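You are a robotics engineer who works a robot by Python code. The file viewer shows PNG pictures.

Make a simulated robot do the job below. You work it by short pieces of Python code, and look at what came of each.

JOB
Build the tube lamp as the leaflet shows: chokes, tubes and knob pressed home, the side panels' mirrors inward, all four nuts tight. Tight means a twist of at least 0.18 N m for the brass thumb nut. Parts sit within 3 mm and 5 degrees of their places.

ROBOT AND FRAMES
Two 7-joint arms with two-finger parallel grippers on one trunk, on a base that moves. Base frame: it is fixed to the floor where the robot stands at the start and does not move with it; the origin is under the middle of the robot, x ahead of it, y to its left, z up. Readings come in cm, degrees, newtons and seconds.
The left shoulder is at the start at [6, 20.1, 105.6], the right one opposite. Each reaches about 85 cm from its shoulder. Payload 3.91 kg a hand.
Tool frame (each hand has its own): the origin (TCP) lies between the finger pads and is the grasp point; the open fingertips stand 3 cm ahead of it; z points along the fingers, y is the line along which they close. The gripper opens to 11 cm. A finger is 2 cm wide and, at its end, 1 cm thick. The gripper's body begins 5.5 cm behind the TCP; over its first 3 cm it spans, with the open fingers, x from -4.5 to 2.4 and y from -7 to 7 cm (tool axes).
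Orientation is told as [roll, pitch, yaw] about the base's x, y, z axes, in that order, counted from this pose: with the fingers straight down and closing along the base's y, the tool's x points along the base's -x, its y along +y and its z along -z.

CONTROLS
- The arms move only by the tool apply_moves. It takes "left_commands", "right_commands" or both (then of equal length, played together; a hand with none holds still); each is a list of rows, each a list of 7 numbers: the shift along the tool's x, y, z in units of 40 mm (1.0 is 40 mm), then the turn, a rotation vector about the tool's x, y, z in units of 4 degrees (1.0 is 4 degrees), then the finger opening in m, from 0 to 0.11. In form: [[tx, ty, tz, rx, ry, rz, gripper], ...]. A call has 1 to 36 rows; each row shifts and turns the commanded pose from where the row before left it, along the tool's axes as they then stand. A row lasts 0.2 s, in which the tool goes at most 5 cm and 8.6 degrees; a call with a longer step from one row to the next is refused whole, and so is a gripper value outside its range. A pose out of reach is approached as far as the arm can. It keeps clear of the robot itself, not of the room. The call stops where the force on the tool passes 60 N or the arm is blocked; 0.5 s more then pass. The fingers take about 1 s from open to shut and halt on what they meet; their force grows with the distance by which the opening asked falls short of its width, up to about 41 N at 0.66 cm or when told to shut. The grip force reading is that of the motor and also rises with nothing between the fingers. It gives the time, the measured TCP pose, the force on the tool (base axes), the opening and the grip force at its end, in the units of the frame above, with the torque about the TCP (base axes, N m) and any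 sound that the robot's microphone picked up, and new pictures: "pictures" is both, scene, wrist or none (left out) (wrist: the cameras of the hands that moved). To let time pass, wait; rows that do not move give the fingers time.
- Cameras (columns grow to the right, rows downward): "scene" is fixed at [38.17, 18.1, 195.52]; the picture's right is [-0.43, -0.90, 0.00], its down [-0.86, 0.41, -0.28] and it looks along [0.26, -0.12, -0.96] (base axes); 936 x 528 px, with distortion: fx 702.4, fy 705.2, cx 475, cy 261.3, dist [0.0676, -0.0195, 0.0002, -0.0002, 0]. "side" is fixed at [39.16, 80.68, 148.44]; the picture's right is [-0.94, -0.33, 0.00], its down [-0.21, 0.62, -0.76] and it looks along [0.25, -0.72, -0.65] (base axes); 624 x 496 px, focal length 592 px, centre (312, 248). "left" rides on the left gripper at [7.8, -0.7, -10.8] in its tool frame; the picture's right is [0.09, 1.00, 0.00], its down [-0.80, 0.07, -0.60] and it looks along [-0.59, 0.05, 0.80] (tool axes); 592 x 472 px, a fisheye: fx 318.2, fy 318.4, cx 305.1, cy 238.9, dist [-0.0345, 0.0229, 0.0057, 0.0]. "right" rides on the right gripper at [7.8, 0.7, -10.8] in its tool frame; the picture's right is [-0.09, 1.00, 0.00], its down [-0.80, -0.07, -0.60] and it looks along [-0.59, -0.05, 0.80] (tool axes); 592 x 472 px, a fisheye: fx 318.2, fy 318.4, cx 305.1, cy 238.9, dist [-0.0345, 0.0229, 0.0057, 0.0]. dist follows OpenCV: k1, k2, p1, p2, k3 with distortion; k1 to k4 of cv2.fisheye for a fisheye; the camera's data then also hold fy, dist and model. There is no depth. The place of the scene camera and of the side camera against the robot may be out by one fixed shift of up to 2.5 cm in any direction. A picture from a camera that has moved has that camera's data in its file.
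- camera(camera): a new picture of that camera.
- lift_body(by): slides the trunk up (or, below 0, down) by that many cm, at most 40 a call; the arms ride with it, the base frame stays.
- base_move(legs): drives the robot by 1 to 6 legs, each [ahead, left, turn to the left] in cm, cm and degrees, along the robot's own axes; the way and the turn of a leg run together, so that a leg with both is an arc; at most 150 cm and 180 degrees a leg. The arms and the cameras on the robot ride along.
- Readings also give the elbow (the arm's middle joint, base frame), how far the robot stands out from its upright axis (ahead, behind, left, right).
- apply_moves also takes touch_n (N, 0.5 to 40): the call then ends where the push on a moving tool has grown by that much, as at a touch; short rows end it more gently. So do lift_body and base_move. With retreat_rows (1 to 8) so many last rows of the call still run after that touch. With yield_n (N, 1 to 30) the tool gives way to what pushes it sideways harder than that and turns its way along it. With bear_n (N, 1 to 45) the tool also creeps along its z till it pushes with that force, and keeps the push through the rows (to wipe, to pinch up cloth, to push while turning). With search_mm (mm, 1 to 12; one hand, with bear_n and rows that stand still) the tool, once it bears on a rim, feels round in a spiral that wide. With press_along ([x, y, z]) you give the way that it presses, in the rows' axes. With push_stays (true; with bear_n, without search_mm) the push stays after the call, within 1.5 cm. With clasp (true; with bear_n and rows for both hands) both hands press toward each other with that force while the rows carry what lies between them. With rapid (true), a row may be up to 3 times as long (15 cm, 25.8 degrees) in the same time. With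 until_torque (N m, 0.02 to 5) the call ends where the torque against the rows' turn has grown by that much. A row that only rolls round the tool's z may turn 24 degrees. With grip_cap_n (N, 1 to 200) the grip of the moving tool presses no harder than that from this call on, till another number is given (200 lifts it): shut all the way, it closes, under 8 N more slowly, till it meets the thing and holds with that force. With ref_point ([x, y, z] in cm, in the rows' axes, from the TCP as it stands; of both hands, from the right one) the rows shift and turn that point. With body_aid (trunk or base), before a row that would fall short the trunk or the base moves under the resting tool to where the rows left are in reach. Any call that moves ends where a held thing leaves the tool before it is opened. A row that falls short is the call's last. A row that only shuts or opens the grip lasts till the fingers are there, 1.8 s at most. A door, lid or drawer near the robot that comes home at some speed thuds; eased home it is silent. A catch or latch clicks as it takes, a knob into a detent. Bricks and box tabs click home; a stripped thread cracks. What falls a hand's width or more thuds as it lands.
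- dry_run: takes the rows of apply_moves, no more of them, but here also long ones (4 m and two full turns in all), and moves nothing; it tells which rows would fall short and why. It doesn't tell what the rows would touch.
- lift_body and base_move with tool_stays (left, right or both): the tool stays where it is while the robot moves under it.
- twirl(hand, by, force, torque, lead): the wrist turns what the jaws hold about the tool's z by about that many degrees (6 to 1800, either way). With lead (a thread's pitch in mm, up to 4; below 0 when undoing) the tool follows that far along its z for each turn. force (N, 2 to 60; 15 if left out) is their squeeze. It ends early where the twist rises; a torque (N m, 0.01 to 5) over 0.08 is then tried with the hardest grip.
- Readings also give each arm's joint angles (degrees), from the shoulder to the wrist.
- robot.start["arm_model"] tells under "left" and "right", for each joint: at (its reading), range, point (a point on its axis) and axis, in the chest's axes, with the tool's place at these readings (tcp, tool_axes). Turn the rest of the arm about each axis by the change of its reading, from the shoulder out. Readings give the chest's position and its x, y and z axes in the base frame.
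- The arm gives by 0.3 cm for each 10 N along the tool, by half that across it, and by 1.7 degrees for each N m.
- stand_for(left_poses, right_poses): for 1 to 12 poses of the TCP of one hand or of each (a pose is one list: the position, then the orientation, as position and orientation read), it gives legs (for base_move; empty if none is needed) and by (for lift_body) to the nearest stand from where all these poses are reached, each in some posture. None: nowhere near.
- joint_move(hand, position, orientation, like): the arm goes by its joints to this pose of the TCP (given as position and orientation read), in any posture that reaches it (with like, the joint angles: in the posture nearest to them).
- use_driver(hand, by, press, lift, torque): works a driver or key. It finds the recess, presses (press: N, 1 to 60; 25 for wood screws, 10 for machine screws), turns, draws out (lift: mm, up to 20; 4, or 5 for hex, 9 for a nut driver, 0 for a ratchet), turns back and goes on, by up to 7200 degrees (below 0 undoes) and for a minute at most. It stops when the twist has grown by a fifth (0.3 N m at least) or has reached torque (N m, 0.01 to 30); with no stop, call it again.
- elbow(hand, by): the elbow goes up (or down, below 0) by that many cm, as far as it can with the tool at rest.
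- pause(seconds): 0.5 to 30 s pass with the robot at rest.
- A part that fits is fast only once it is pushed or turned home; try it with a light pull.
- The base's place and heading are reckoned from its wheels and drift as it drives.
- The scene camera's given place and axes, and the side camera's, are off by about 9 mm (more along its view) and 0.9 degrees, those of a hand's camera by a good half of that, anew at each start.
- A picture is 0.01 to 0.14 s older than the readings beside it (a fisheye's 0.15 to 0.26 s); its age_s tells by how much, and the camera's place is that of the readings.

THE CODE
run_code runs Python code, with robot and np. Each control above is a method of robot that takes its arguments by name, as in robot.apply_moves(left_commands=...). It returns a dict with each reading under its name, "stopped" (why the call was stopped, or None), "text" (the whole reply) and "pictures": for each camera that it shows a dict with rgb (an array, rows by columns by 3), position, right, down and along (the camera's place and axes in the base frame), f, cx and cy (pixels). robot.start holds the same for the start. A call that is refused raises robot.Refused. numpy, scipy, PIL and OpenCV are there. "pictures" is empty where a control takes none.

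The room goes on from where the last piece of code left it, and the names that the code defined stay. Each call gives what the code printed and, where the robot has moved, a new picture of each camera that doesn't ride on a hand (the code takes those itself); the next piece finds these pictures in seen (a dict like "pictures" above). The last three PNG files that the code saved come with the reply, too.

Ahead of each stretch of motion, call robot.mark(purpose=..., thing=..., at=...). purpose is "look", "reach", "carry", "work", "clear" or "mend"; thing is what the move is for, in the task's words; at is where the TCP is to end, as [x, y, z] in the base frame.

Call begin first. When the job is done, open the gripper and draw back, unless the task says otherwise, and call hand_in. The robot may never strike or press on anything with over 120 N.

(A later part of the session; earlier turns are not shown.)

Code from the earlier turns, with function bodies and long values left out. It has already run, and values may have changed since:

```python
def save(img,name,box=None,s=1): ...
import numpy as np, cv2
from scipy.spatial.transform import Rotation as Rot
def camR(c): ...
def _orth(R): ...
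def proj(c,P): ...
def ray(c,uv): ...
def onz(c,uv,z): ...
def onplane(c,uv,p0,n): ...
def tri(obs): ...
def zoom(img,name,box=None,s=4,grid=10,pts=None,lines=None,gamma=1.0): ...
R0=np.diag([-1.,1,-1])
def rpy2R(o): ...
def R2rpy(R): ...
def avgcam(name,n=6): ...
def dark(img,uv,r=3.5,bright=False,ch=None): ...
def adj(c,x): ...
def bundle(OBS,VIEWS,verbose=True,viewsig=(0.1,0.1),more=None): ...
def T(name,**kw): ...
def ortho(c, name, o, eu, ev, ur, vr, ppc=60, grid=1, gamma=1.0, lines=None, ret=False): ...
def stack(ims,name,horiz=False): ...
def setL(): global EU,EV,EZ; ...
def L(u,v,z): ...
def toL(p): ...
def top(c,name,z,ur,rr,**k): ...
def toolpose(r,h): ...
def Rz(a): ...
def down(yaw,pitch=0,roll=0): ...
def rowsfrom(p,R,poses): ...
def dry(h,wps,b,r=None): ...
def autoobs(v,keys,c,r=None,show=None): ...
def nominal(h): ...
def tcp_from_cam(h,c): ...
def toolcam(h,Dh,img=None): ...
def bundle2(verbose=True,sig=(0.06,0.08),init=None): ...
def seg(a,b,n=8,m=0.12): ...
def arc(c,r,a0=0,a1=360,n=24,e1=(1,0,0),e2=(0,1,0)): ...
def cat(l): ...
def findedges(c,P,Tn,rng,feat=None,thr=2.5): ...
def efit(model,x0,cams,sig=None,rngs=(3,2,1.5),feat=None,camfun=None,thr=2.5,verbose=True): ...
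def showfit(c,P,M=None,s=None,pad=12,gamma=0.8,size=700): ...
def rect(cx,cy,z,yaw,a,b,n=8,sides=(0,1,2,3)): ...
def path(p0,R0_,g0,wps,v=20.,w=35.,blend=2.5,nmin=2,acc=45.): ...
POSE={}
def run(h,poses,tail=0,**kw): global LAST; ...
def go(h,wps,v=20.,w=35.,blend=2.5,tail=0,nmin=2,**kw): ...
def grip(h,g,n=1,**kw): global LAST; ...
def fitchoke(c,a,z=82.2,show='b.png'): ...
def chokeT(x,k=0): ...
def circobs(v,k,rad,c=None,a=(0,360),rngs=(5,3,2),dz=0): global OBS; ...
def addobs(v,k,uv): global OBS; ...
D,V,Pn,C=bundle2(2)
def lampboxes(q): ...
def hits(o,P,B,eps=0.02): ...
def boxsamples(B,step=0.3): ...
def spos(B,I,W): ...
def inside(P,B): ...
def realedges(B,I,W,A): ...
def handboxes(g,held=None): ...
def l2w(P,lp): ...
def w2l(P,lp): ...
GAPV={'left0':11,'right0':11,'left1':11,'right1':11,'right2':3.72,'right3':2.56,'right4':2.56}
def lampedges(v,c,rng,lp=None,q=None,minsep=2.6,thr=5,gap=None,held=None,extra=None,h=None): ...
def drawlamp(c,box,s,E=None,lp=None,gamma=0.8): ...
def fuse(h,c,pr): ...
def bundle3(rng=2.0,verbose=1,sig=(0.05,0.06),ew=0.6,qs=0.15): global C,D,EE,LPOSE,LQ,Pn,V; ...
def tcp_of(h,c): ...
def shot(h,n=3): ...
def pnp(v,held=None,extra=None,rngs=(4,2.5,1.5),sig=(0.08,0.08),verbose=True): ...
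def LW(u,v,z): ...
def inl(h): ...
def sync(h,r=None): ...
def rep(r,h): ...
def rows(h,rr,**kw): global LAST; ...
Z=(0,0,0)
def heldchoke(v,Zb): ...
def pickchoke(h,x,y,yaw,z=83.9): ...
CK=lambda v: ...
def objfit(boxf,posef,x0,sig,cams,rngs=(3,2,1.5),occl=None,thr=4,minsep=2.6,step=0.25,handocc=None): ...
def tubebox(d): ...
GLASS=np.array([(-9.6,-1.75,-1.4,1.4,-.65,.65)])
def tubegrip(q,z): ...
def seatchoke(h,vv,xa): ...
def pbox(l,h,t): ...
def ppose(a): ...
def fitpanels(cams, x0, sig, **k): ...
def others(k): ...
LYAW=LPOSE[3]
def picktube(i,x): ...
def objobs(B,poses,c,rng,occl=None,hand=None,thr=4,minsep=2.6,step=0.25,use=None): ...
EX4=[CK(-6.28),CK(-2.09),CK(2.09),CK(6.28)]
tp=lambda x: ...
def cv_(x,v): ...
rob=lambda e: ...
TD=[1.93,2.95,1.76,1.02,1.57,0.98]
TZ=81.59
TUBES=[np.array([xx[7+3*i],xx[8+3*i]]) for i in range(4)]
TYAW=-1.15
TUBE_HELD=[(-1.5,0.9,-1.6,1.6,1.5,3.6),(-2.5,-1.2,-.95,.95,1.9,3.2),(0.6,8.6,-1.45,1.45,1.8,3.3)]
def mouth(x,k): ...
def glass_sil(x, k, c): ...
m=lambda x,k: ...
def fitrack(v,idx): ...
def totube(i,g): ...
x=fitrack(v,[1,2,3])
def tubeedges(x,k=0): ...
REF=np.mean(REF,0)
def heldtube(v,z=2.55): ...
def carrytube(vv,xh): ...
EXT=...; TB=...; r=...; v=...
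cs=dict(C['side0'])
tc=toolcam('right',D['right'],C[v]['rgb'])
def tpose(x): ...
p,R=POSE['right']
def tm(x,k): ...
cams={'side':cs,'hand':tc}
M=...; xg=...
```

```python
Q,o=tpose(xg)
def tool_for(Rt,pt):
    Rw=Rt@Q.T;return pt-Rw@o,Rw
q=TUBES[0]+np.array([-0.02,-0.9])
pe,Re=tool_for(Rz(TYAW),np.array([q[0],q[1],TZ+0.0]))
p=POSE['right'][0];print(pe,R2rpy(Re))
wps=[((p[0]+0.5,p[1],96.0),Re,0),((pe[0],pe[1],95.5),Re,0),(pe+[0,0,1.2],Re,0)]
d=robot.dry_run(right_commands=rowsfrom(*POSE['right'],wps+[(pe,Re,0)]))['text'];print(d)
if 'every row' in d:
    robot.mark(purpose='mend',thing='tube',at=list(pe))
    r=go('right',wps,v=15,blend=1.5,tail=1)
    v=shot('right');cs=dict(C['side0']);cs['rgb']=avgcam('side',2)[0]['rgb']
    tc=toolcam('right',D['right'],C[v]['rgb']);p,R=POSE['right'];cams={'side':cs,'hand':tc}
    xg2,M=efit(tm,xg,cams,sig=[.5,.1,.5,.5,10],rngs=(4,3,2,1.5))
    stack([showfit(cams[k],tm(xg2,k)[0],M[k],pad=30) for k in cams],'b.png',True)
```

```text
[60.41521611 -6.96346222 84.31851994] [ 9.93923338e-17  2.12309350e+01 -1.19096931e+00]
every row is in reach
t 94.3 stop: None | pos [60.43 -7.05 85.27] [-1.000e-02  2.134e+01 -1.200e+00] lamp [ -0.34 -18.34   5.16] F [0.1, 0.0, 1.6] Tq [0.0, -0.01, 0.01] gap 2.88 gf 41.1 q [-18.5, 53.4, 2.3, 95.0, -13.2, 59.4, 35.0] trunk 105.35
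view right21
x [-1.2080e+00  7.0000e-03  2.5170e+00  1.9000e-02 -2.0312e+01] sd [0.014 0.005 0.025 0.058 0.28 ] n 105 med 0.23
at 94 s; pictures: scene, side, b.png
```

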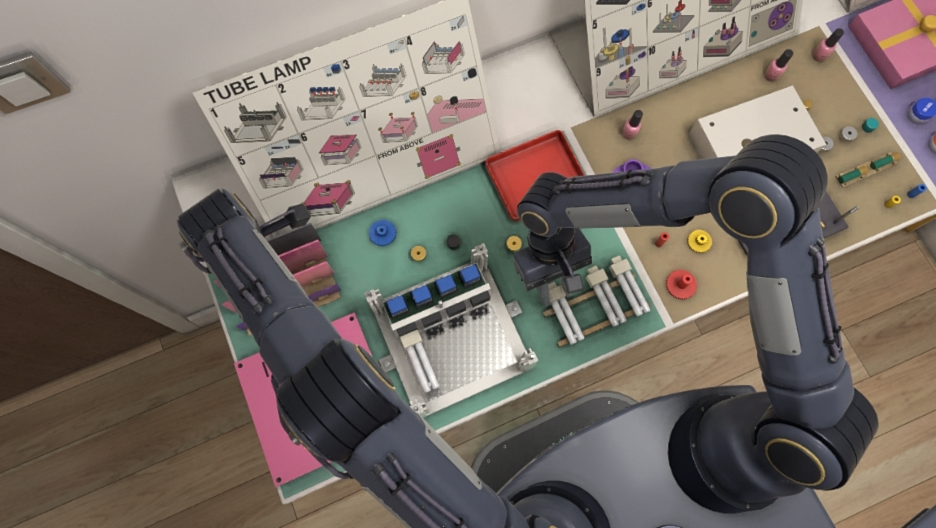

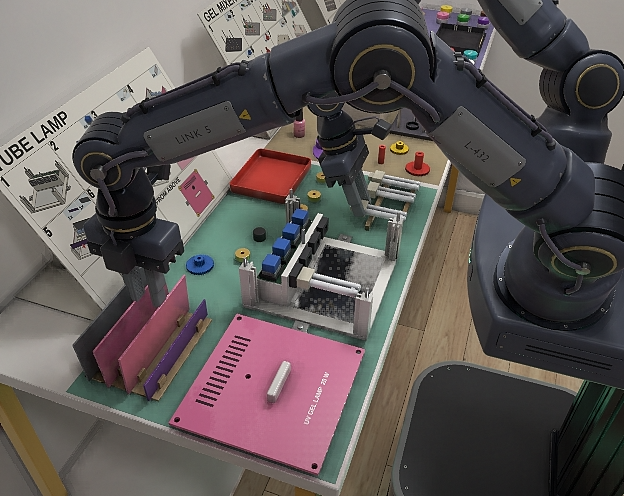

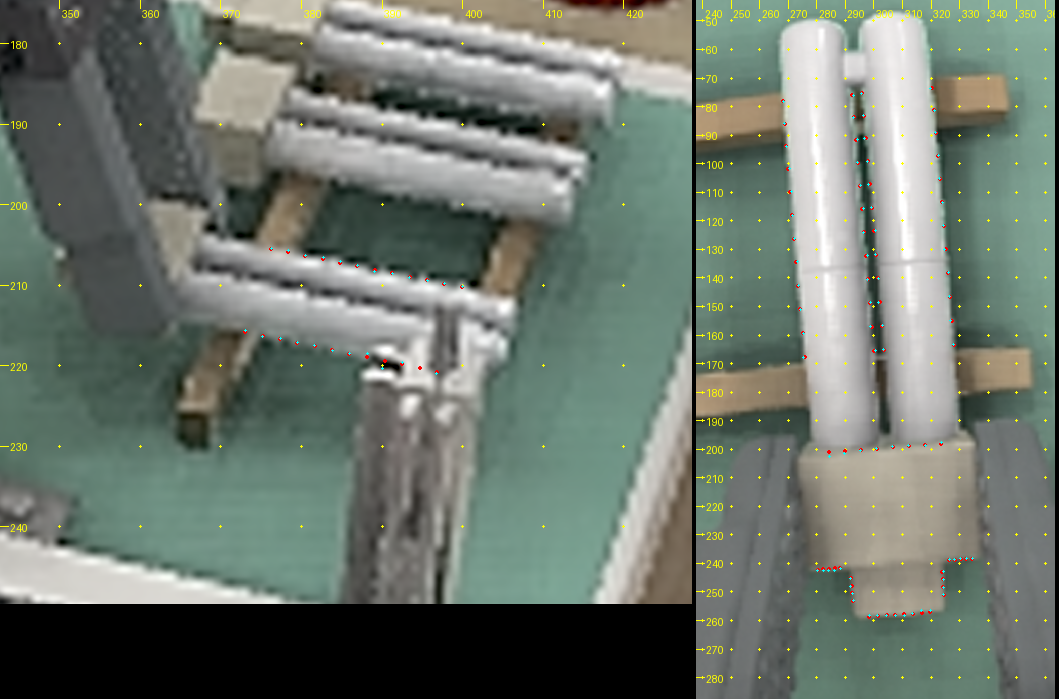

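```python
Q,o=tpose((xg+xg2)/2);pe,Re=tool_for(Rz(TYAW),np.array([q[0],q[1],TZ-0.03]))
robot.mark(purpose='mend',thing='tube',at=list(pe))
r=go('right',[(pe,Re,0)],v=1.5,touch_n=2.5,tail=1)
r=grip('right',3.8)
t=np.array([q[0]-1.15,q[1]+0.02,TZ+2.35])
robot.mark(purpose='mend',thing='tube',at=list(t))
r=go('right',[(t,TYAW,3.8)],w=25,tail=2,touch_n=4)
v=shot('right');TUBES.append(q)
x=fitrack(v,[4])
print(POSE['right'][0]-np.array([q[0]+x[0],q[1]+x[1],x[2]]))
zoom(C[v]['rgb'],'a.png',(180,0,430,290),4,grid=20)
```

```text
t 95.5 stop: None | pos [60.46 -6.96 84.44] [ 0.3  20.77 -1.06] lamp [ -0.31 -18.25   4.33] F [0.2, 0.6, -0.1] Tq [0.02, 0.01, 0.0] gap 2.88 gf 40.6 q [-18.5, 54.3, 2.1, 95.4, -13.6, 57.5, 35.1] trunk 105.35
t 96.3 stop: None | pos [60.42 -6.95 84.48] [ 0.23 20.8  -1.07] lamp [ -0.36 -18.24   4.37] F [0.6, 0.3, 0.5] Tq [-0.02, 0.0, -0.01] gap 3.78 gf 0.1 q [-18.6, 54.3, 2.1, 95.4, -13.5, 57.6, 35.1] trunk 105.35
t 98.3 stop: None | pos [59.55 -6.9  83.96] [ 0.1  -0.01 -1.2 ] lamp [ -1.23 -18.21   3.85] F [0.1, -0.4, 0.4] Tq [0.01, 0.01, -0.01] gap 3.78 gf 0.1 q [-31.3, 48.0, -7.6, 111.9, -24.2, 31.3, 49.0] trunk 105.35
view right22
x [0.073, 0.006, 81.631, -0.094] 
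sd [0.015, 0.005, 0.021, 0.178] med 0.35
[-1.15476508  0.0510427   2.32752841]
at 98 s; pictures: scene, side, b.png, a.png
```

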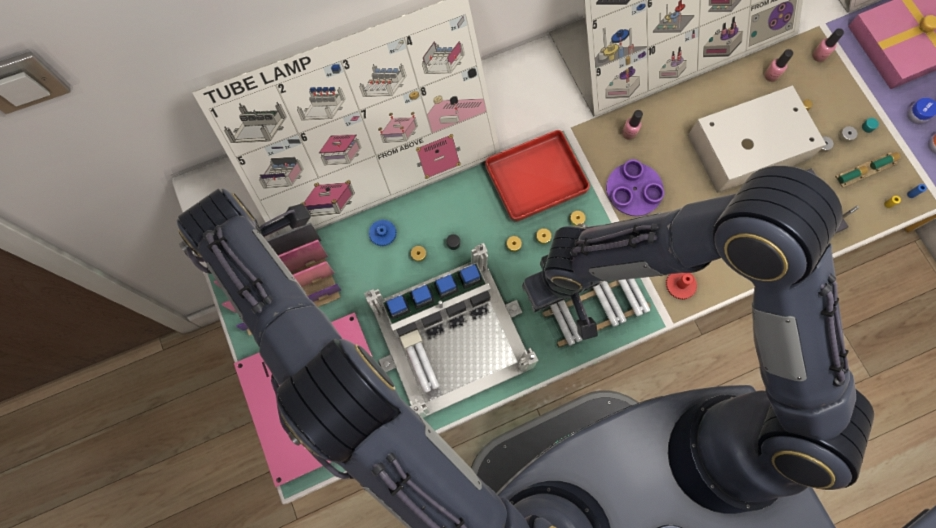

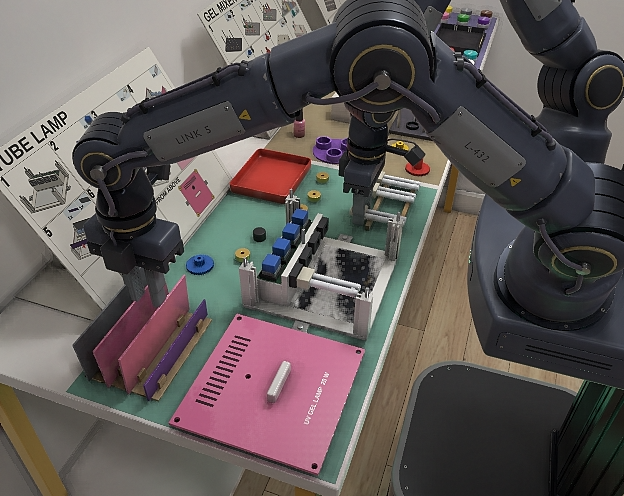

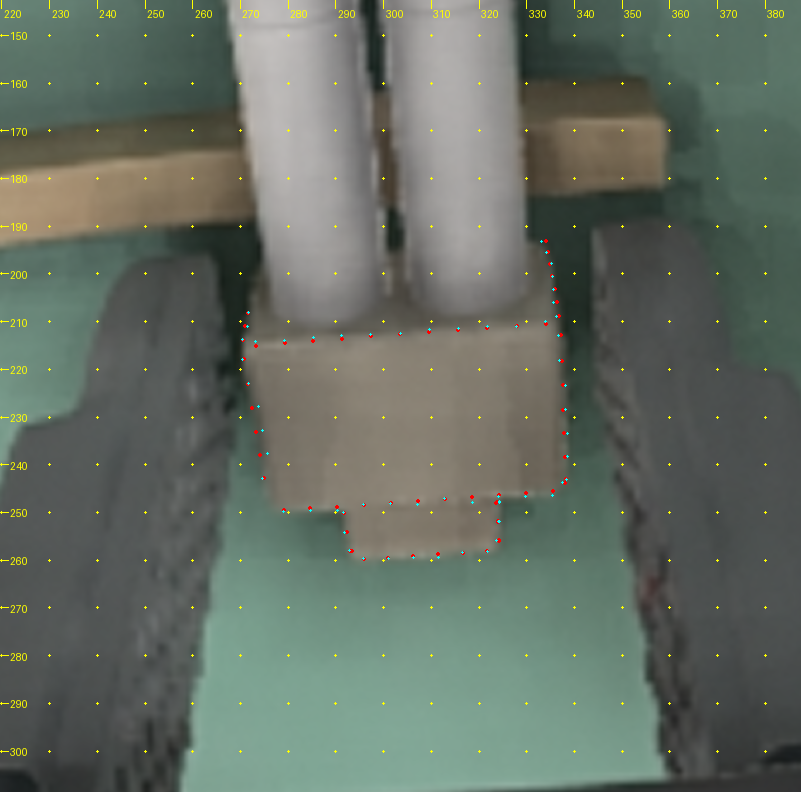

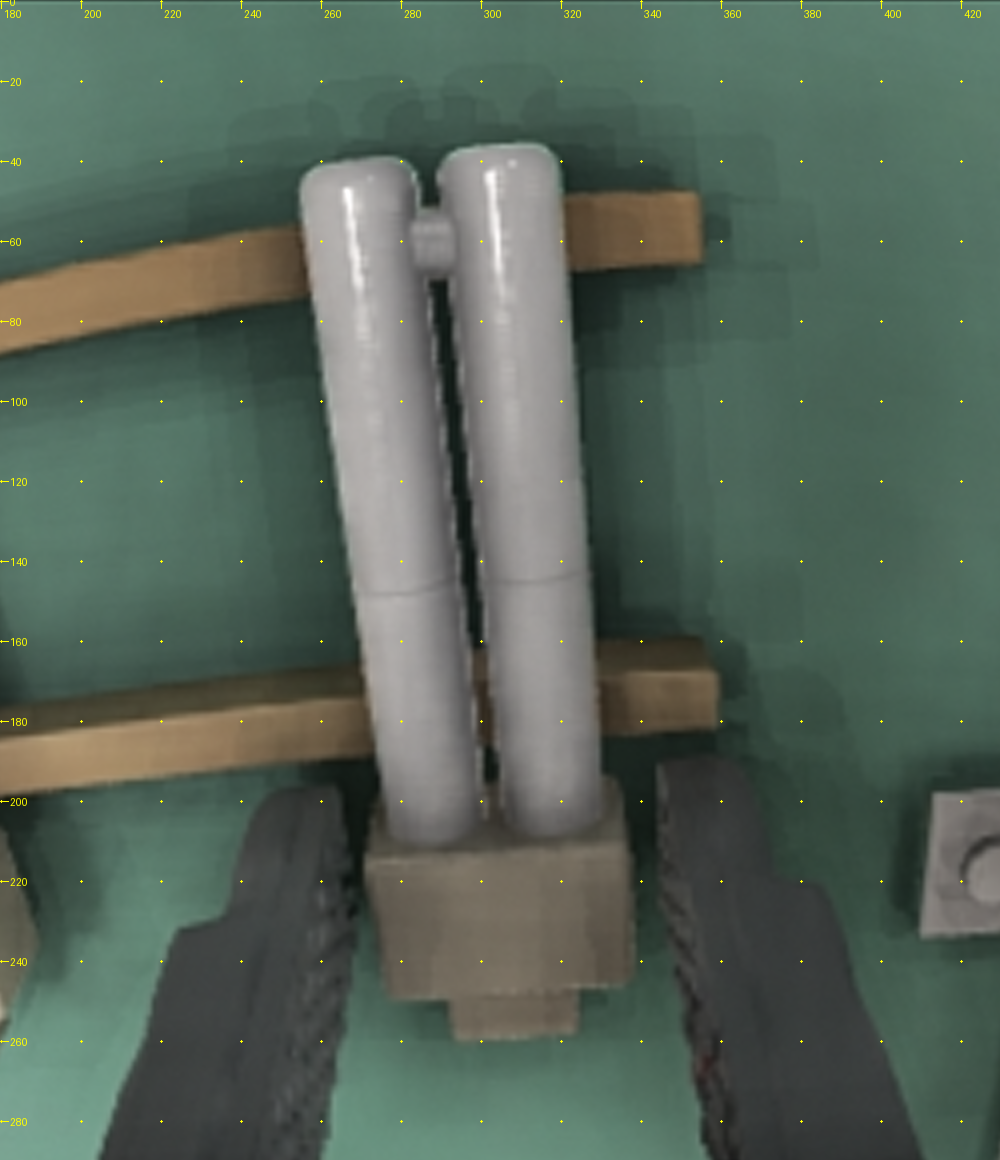

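```python
def tubetilt(v,x0):
    global cams,p,R
    cs=dict(C['side0']);cs['rgb']=avgcam('side',2)[0]['rgb']
    tc=toolcam('right',D['right'],C[v]['rgb']);p,R=POSE['right'];cams={'side':cs,'hand':tc}
    xg,M=efit(tm,x0,cams,sig=[.5,.1,.1,.5,5],rngs=(4,3,2,1.5))
    stack([showfit(cams[k],tm(xg,k)[0],M[k],pad=30) for k in cams],'c.png',True);return xg
def lifttube(vv):
    v0=shot('right');x0=heldtube(v0,2.35)
    p=POSE['right'][0];t=LW(-0.9,vv-0.05,10.1)
    robot.mark(purpose='carry',thing='tube',at=list(t))
    go('right',[((p[0],p[1],p[2]+4),LYAW,0)],v=10,tail=1)
    v1=shot('right');a,b=[C[k]['rgb'][205:262,280:330].mean(2) for k in(v0,v1)]
    x1=heldtube(v1,x0[2]);print('shift',(x1-x0).round(3))
    if np.abs(x1-x0)[:3].max()>0.12: return None,x0
    p=POSE['right'][0]
    go('right',[((p[0],p[1],95.0),LYAW,0),((t[0],t[1],95.0),LYAW,0),(t,LYAW,0)],blend=2.0,tail=2)
    return shot('right'),x0
r=grip('right',0,n=3)
v,xh=lifttube(2.095)
if v:
    E=pnp(v,TUBE_HELD,EXT);x2=heldtube(v,xh[2]);xg=tubetilt(v,[xh[0],0,xh[2],0,0])
    drawlamp(C[v],(140,20,480,320),4,E).save('a.png')
```

```text
t 99.5 stop: None | pos [59.54 -6.9  83.93] [ 0.07  0.07 -1.2 ] lamp [ -1.23 -18.21   3.82] F [-0.4, 0.0, -0.9] Tq [0.04, 0.01, 0.02] gap 2.84 gf 41.1 q [-31.3, 48.1, -7.6, 111.9, -24.1, 31.4, 49.0] trunk 105.35
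view right23
x [-1.125e+00 -2.000e-03  2.247e+00  9.384e+00] sd [0.004 0.007 0.01  0.002] n 38 med 0.24
t 100.8 stop: None | pos [59.45 -6.87 87.99] [ 0.07  0.1  -1.16] lamp [ -1.32 -18.18   7.88] F [-1.0, 0.0, -0.4] Tq [-0.02, 0.01, 0.01] gap 2.84 gf 41.0 q [-32.0, 42.0, -6.1, 111.6, -22.5, 38.1, 47.6] trunk 105.35
view right24
x [-1.120e+00 -7.000e-03  2.299e+00  9.384e+00] sd [0.004 0.007 0.01  0.002] n 38 med 0.13
shift [ 0.005 -0.006  0.052  0.   ]
t 103.5 stop: None | pos [60.37 13.33 90.14] [ 0.04  0.06 -1.2 ] lamp [-0.81  2.03 10.03] F [0.4, -0.1, -0.2] Tq [-0.01, -0.01, -0.02] gap 2.84 gf 41.4 q [-48.0, 60.8, -0.8, 79.8, -15.5, 55.3, 59.4] trunk 105.42
view right25
pnp [-0.01 -0.11 -0.06 -0.28 -0.02  0.01] n 916 med 0.4 tcp in lamp [-0.89  2.02 10.06] [ 0.01 -0.22 -1.22]
x [-1.135 -0.     2.259  9.384] sd [0.005 0.007 0.011 0.002] n 38 med 0.25
x [-1.079  0.004  2.192  0.123 -0.544] sd [0.016 0.005 0.024 0.057 0.211] n 97 med 0.25
at 104 s; pictures: scene, side, b.png, c.png, a.png
```

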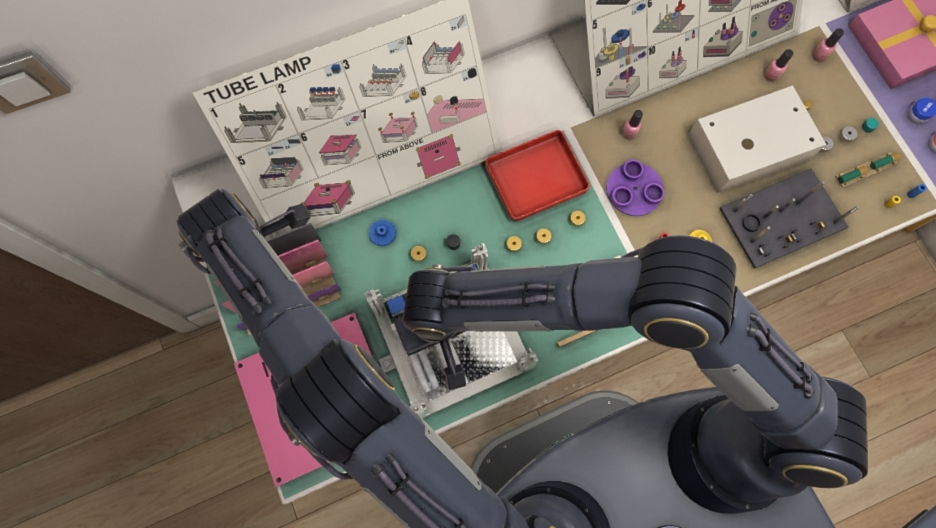

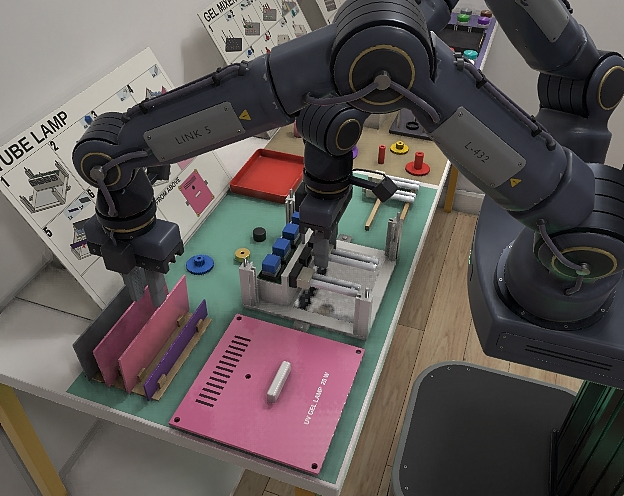

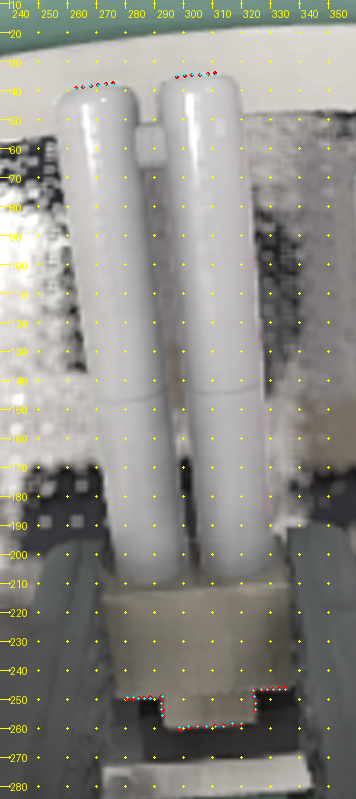

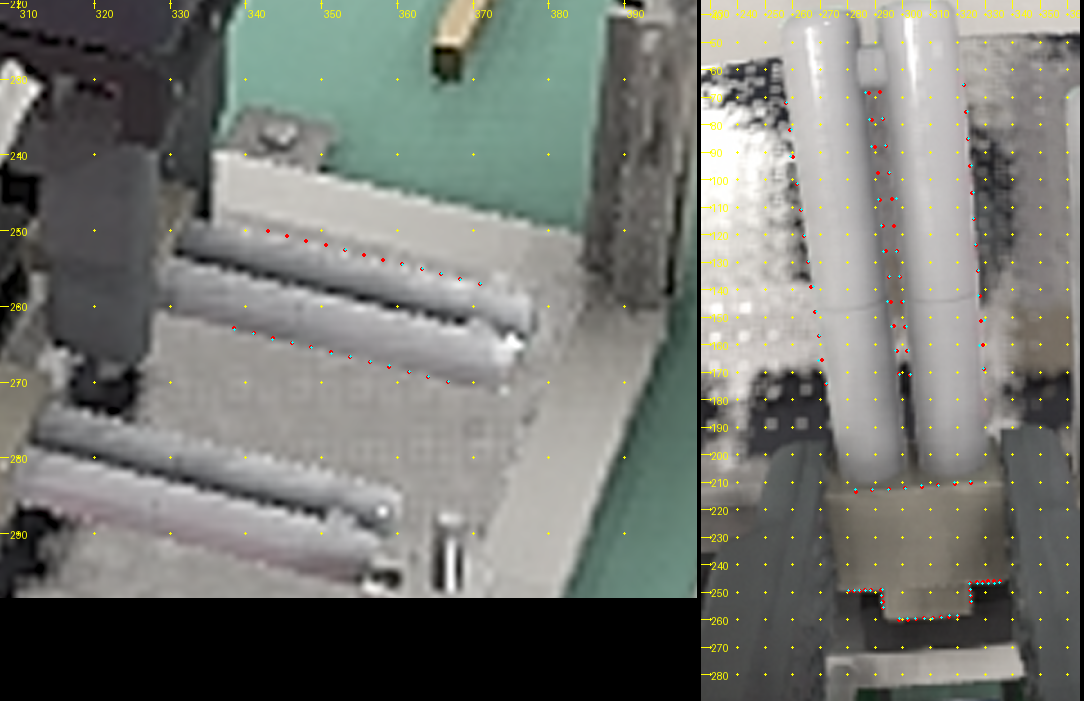

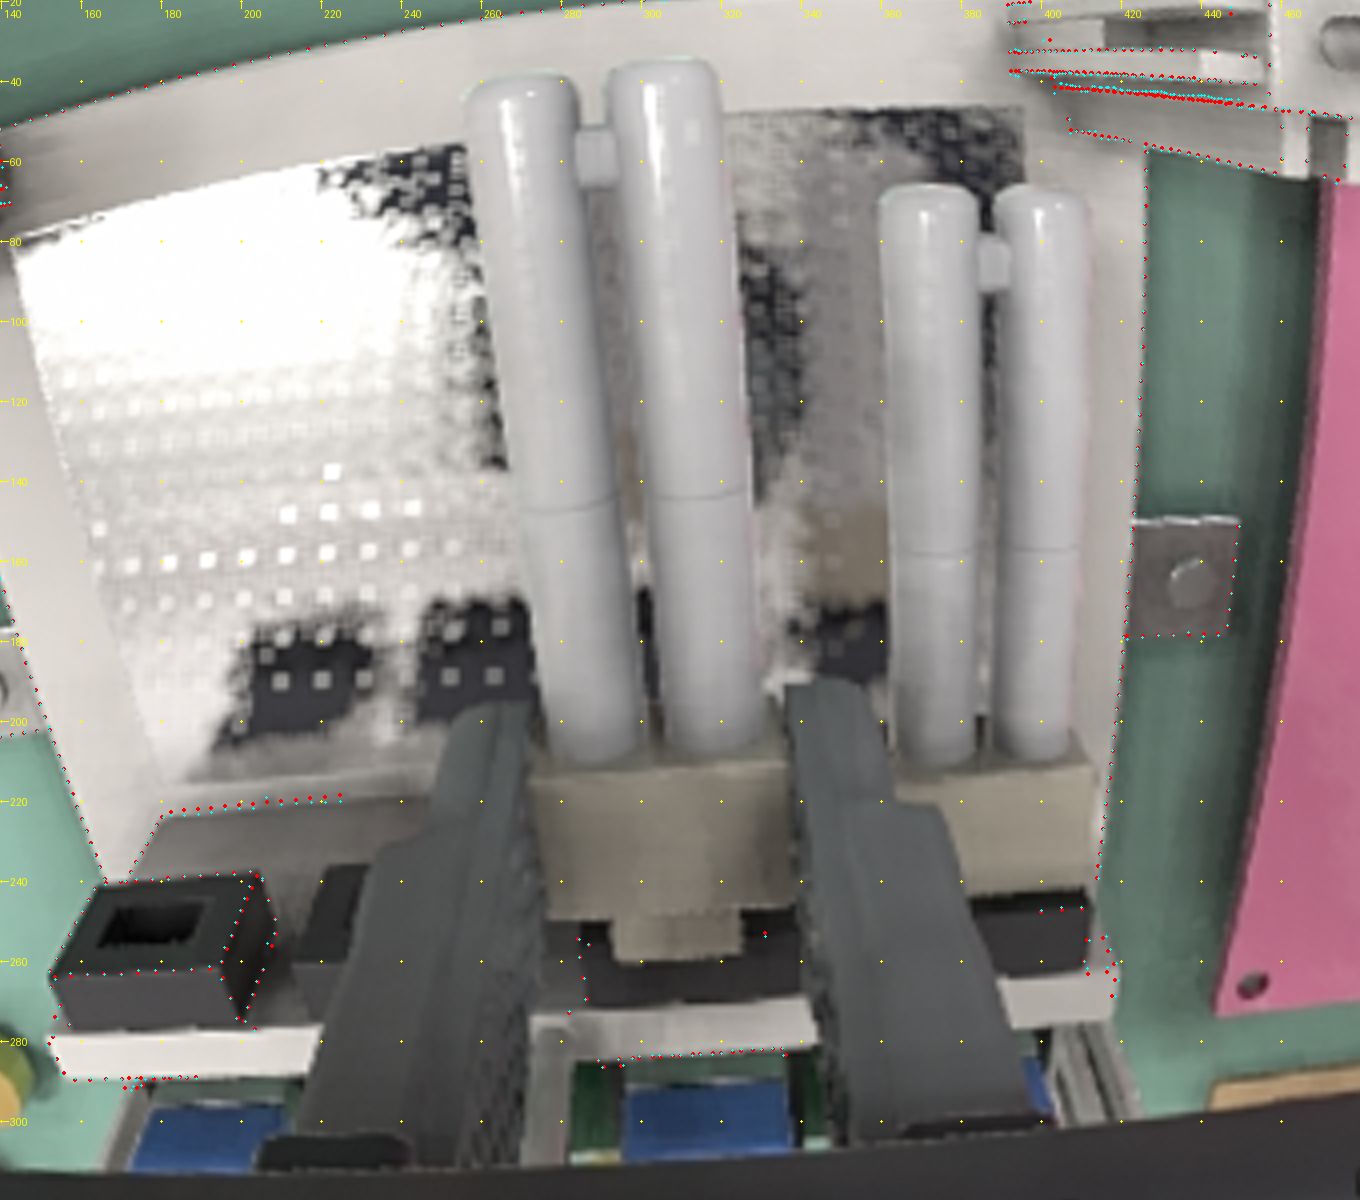

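```python
def seattube(vv,xh):
    uh=1.915+xh[0];z=5.75+xh[2];v_=vv-xh[1]
    robot.mark(purpose='work',thing='tube',at=list(LW(uh,v_,z)))
    r=go('right',[(LW(uh-1.55,v_-0.03,z+0.15),LYAW,0),(LW(uh-1.25,v_-0.02,z),LYAW,0),(LW(uh-0.5,v_-0.01,z),LYAW,0)],v=2.0,blend=0.15,touch_n=5)
    if r['stopped'] or abs(r['right_ft_force'][0])>3.5: return r
    r=rows('right',[(-0.25,0,0),(-0.25,0,0),(-0.2,0,0),(-0.15,0,0),(-0.1,0,0),Z,Z],touch_n=22)
    print('home u',uh)
    if 'snap' in r['text']:
        d=max(0,-r['right_ft_force'][0])/23+0.17
        r=rows('right',[(d*.55,0,0),(d*.3,0,0),(d*.15,0,0),Z,Z])
    return r
r=seattube(2.095,[-1.13,0,2.26])
v=shot('right');E=pnp(v,TUBE_HELD,EXT)
zoom(C[v]['rgb'],'a.png',(230,170,420,310),7,gamma=0.6)
```

```text
t 105.5 stop: None | pos [61.44 13.49 88.15] [ 0.02  0.08 -1.16] lamp [0.26 2.21 8.04] F [-1.3, -0.6, 0.5] Tq [0.0, 0.03, 0.02] gap 2.84 gf 41.1 q [-46.1, 63.7, -0.2, 78.0, -16.9, 54.0, 59.2] trunk 105.42
t 107.1 stop: None | pos [61.8  13.46 88.13] [-0.08  0.29 -1.13] lamp [0.61 2.19 8.02] F [-12.8, -2.1, 3.5] Tq [0.13, -0.34, -0.1] gap 2.84 gf 40.8 q [-45.6, 64.3, -0.1, 76.6, -16.7, 55.0, 58.4] trunk 105.45
   > heard: snap
home u 0.7850000000000001
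t 108.2 stop: None | pos [61.88 13.49 88.16] [-0.06  0.15 -1.16] lamp [0.69 2.22 8.05] F [3.4, -1.2, 3.3] Tq [-0.07, 0.0, 0.02] gap 2.84 gf 40.8 q [-45.8, 64.0, -0.2, 77.2, -16.8, 54.6, 58.7] trunk 105.44
view right26
pnp [-0.11  0.02  0.04 -0.08  0.03 -0.01] n 376 med 0.24 tcp in lamp [0.73 2.11 8.04] [-0.05  0.07 -1.14]
at 108 s; pictures: scene, side, a.png
```

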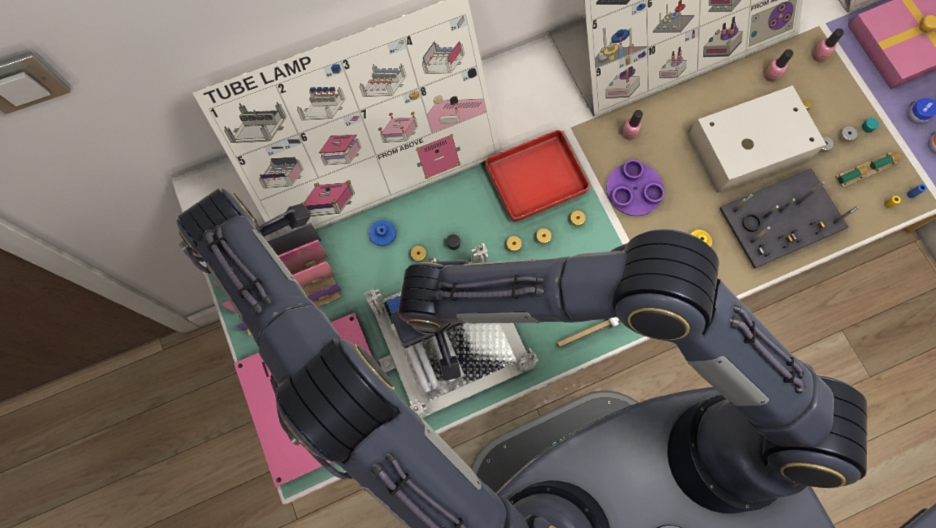

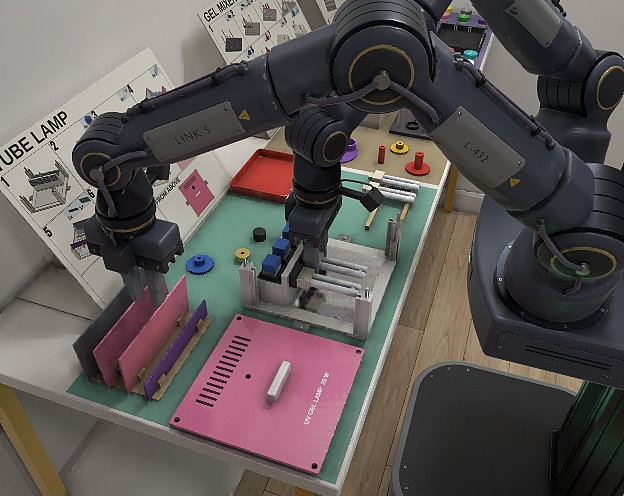

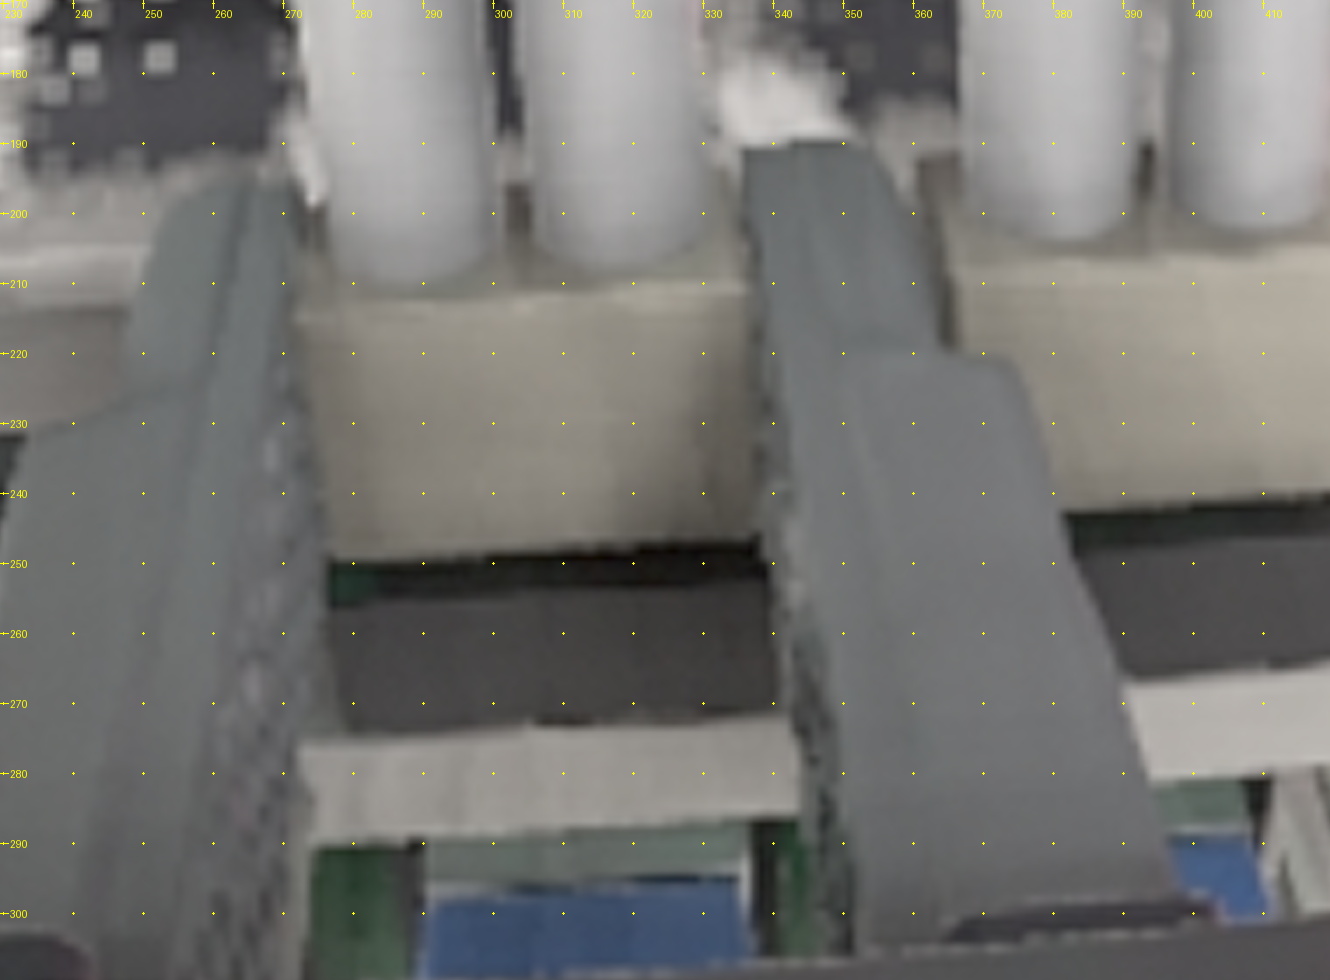

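```python
def tubegrip(q,z): return np.array([q[0]-1.17*np.cos(np.radians(TYAW)),q[1]-1.17*np.sin(np.radians(TYAW)),z])
def picktube(i,x):
    t=tubegrip(TUBES[i]+x[:2],x[2]+2.35);yaw=TYAW+x[3]
    robot.mark(purpose='reach',thing='tube',at=list(t))
    r=go('right',[(t+[0,0,1.8],yaw,3.45),(t,yaw,3.45)],v=6,blend=0.5,touch_n=4)
    if r['stopped']: return r
    return grip('right',0,n=3)
def totube(i,g):
    p=POSE['right'][0]
    robot.mark(purpose='clear',thing='tube',at=[p[0],p[1],94])
    grip('right',g);p=POSE['right'][0];t=tubegrip(TUBES[i],86.6)
    robot.mark(purpose='reach',thing='tube',at=list(t))
    return go('right',[((p[0],p[1]-0.05,94.2),LYAW,g),((t[0],t[1]+0.5,93.5),TYAW,3.45),(t,TYAW,3.45)],blend=1.5,tail=2)
r=totube(2,3.2)
v=shot('right');x=fitrack(v,[2,3])
```

```text
t 110.4 stop: None | pos [61.95 13.38 88.1 ] [-0.07  0.17 -1.07] lamp [0.77 2.12 7.99] F [-0.3, -0.5, 0.0] Tq [-0.03, 0.01, 0.03] gap 3.18 gf 0.1 q [-45.7, 64.1, -0.2, 77.1, -16.8, 54.7, 58.5] trunk 105.44
t 113.5 stop: None | pos [ 58.98 -14.86  86.56] [-0.23  0.04 -1.1 ] lamp [ -1.64 -26.18   6.45] F [0.4, -0.3, 0.2] Tq [0.0, 0.01, 0.02] gap 3.36 gf 0.0 q [-23.7, 37.3, -10.1, 118.7, -25.7, 32.4, 39.3] trunk 105.43
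view right27
x [-0.118, -0.02, 81.583, -0.285] 
sd [0.01, 0.005, 0.016, 0.165] med 0.24
at 114 s; pictures: scene, side, b.png
```

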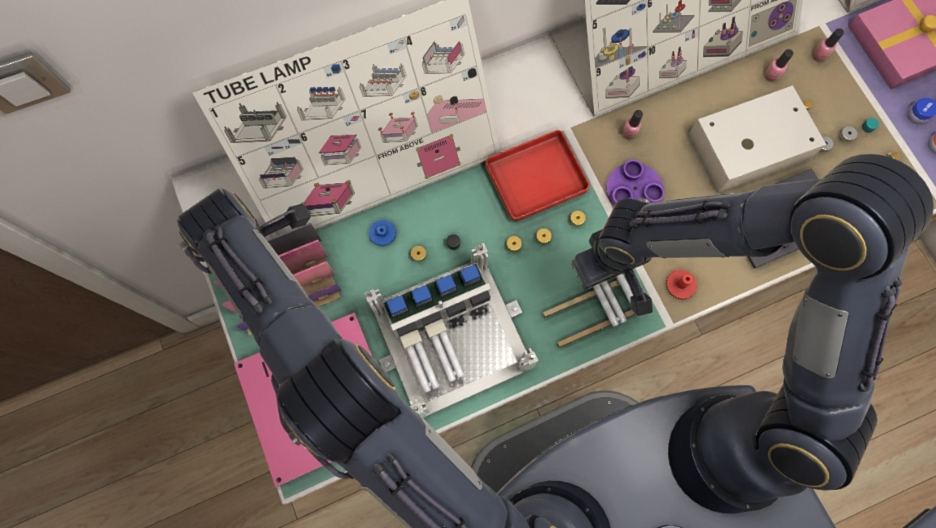

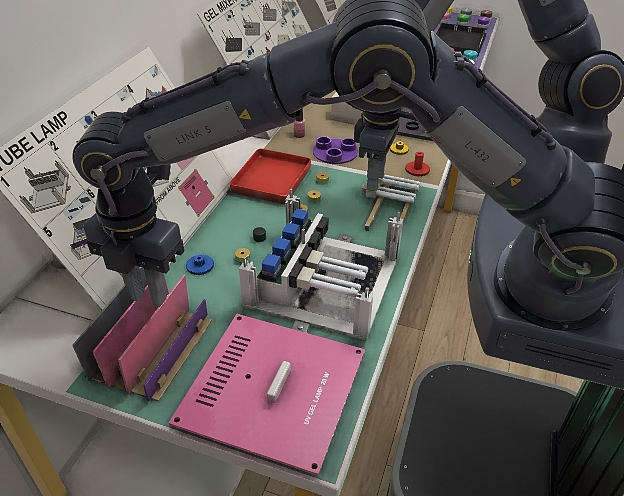

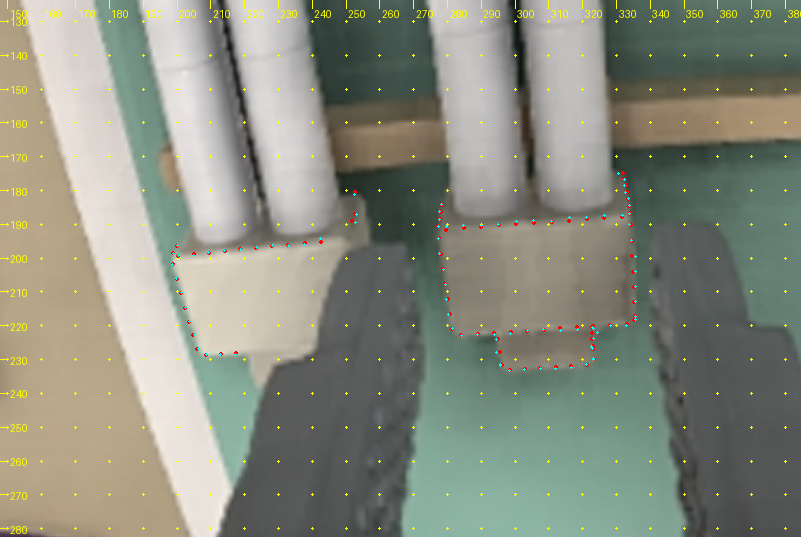

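```python
r=picktube(2,x);v=None
if not r['stopped']:
    v,xh=lifttube(-2.095)
if v:
    EXT=EX4+[TB(6.28),TB(2.09)]
    E=pnp(v,TUBE_HELD,EXT);x2=heldtube(v,xh[2]);xg=tubetilt(v,[xh[0],0,xh[2],0,0])
```

```text
t 115.1 stop: None | pos [ 59.2  -14.84  83.96] [ 0.2  -0.07 -0.98] lamp [ -1.41 -26.16   3.85] F [-0.9, -0.2, -0.5] Tq [0.0, -0.02, 0.01] gap 3.36 gf 0.1 q [-22.8, 41.7, -11.1, 118.6, -26.6, 27.5, 39.8] trunk 105.43
t 116.0 stop: None | pos [ 59.19 -14.86  84.01] [ 0.21 -0.05 -1.61] lamp [ -1.43 -26.17   3.91] F [-0.7, 0.5, 0.4] Tq [0.01, -0.02, 0.01] gap 2.87 gf 40.5 q [-22.8, 41.6, -11.2, 118.5, -26.4, 27.6, 40.0] trunk 105.42
view right28
x [-1.154e+00  3.000e-03  2.348e+00  9.384e+00] sd [0.005 0.01  0.01  0.002] n 37 med 0.24
t 117.3 stop: None | pos [ 59.37 -14.9   87.95] [ 0.1  -0.04 -1.11] lamp [ -1.25 -26.21   7.84] F [0.2, 0.2, 0.0] Tq [0.03, 0.0, -0.02] gap 2.87 gf 41.7 q [-23.5, 35.2, -9.4, 118.2, -24.6, 34.8, 38.1] trunk 105.42
view right29
x [-1.152e+00  1.000e-03  2.390e+00  9.384e+00] sd [0.005 0.007 0.01  0.002] n 38 med 0.22
shift [ 0.002 -0.002  0.042  0.   ]
t 120.1 stop: None | pos [59.94  9.26 90.19] [-0.21 -0.01 -1.15] lamp [-1.16 -2.04 10.08] F [0.3, -0.4, -0.6] Tq [0.0, 0.01, -0.02] gap 2.87 gf 40.8 q [-45.2, 55.8, -0.7, 88.0, -17.6, 51.9, 58.8] trunk 105.42
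view right30
pnp [ 0.01  0.07  0.01 -0.23 -0.    0.07] n 769 med 0.38 tcp in lamp [-1.06 -2.04 10.15] [-0.19 -0.24 -1.21]
x [-1.165e+00 -2.000e-03  2.349e+00  9.384e+00] sd [0.005 0.01  0.01  0.002] n 38 med 0.24
x [-1.122  0.005  2.295  0.336 -0.475] sd [0.013 0.008 0.02  0.078 0.179] n 101 med 0.25
at 120 s; pictures: scene, side, b.png, c.png
```

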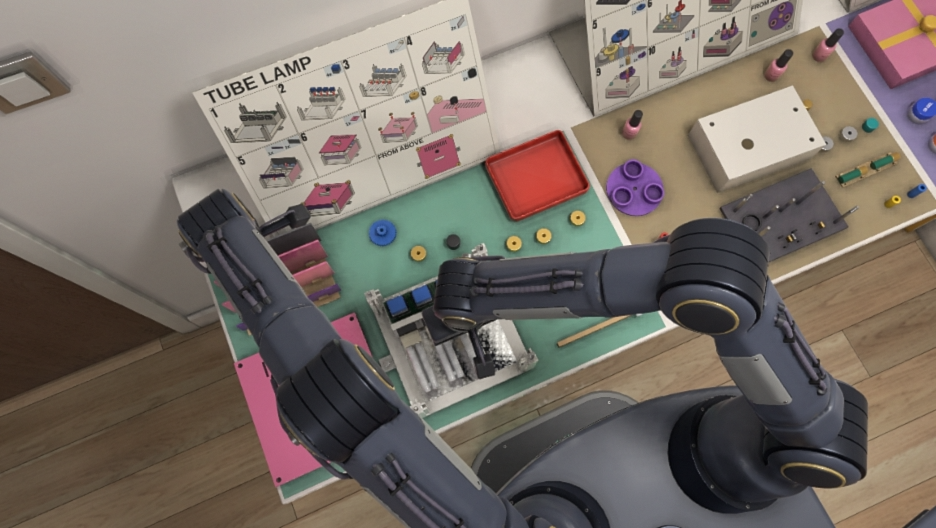

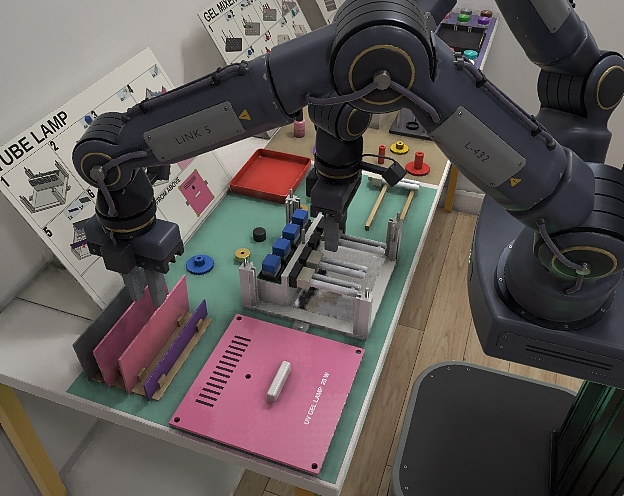

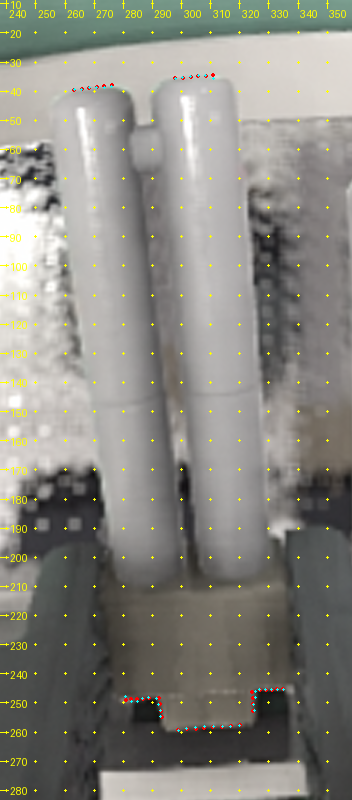

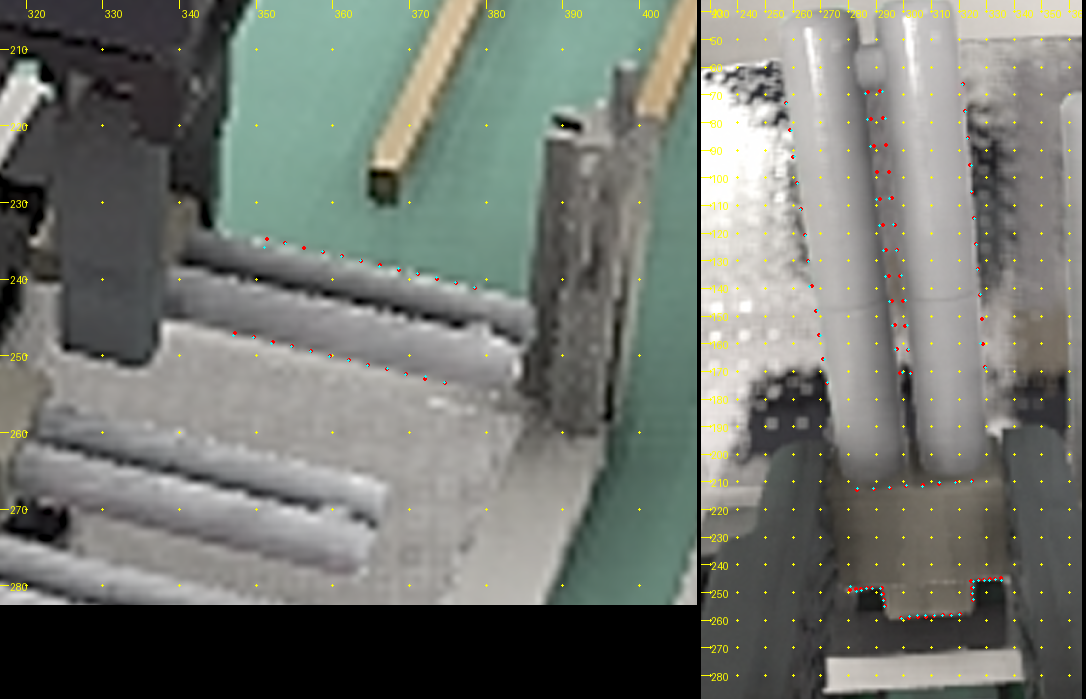

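```python
r=seattube(-2.095,[-1.16,0,2.36])
```

```text
t 122.1 stop: None | pos [61.27  9.23 88.31] [-0.23  0.06 -1.16] lamp [ 0.17 -2.05  8.2 ] F [0.5, -0.4, 0.8] Tq [0.04, 0.02, -0.02] gap 2.87 gf 41.4 q [-43.7, 58.9, -1.2, 86.2, -17.9, 50.3, 57.6] trunk 105.42
t 123.7 stop: None | pos [61.87  9.28 88.19] [-0.2   0.09 -1.23] lamp [ 0.77 -1.98  8.08] F [-13.3, -0.8, 4.1] Tq [0.1, -0.2, -0.15] gap 2.87 gf 41.5 q [-43.1, 59.4, -1.1, 84.9, -17.8, 51.0, 56.9] trunk 105.52
   > heard: snap
home u 0.7550000000000001
t 124.8 stop: None | pos [61.77  9.3  88.24] [-0.05 -0.11 -1.23] lamp [ 0.67 -1.96  8.13] F [6.8, 3.5, 0.2] Tq [-0.17, 0.44, -0.03] gap 2.87 gf 40.3 q [-43.4, 59.0, -1.3, 85.6, -17.9, 50.5, 57.2] trunk 105.5
at 125 s; pictures: scene, side
```

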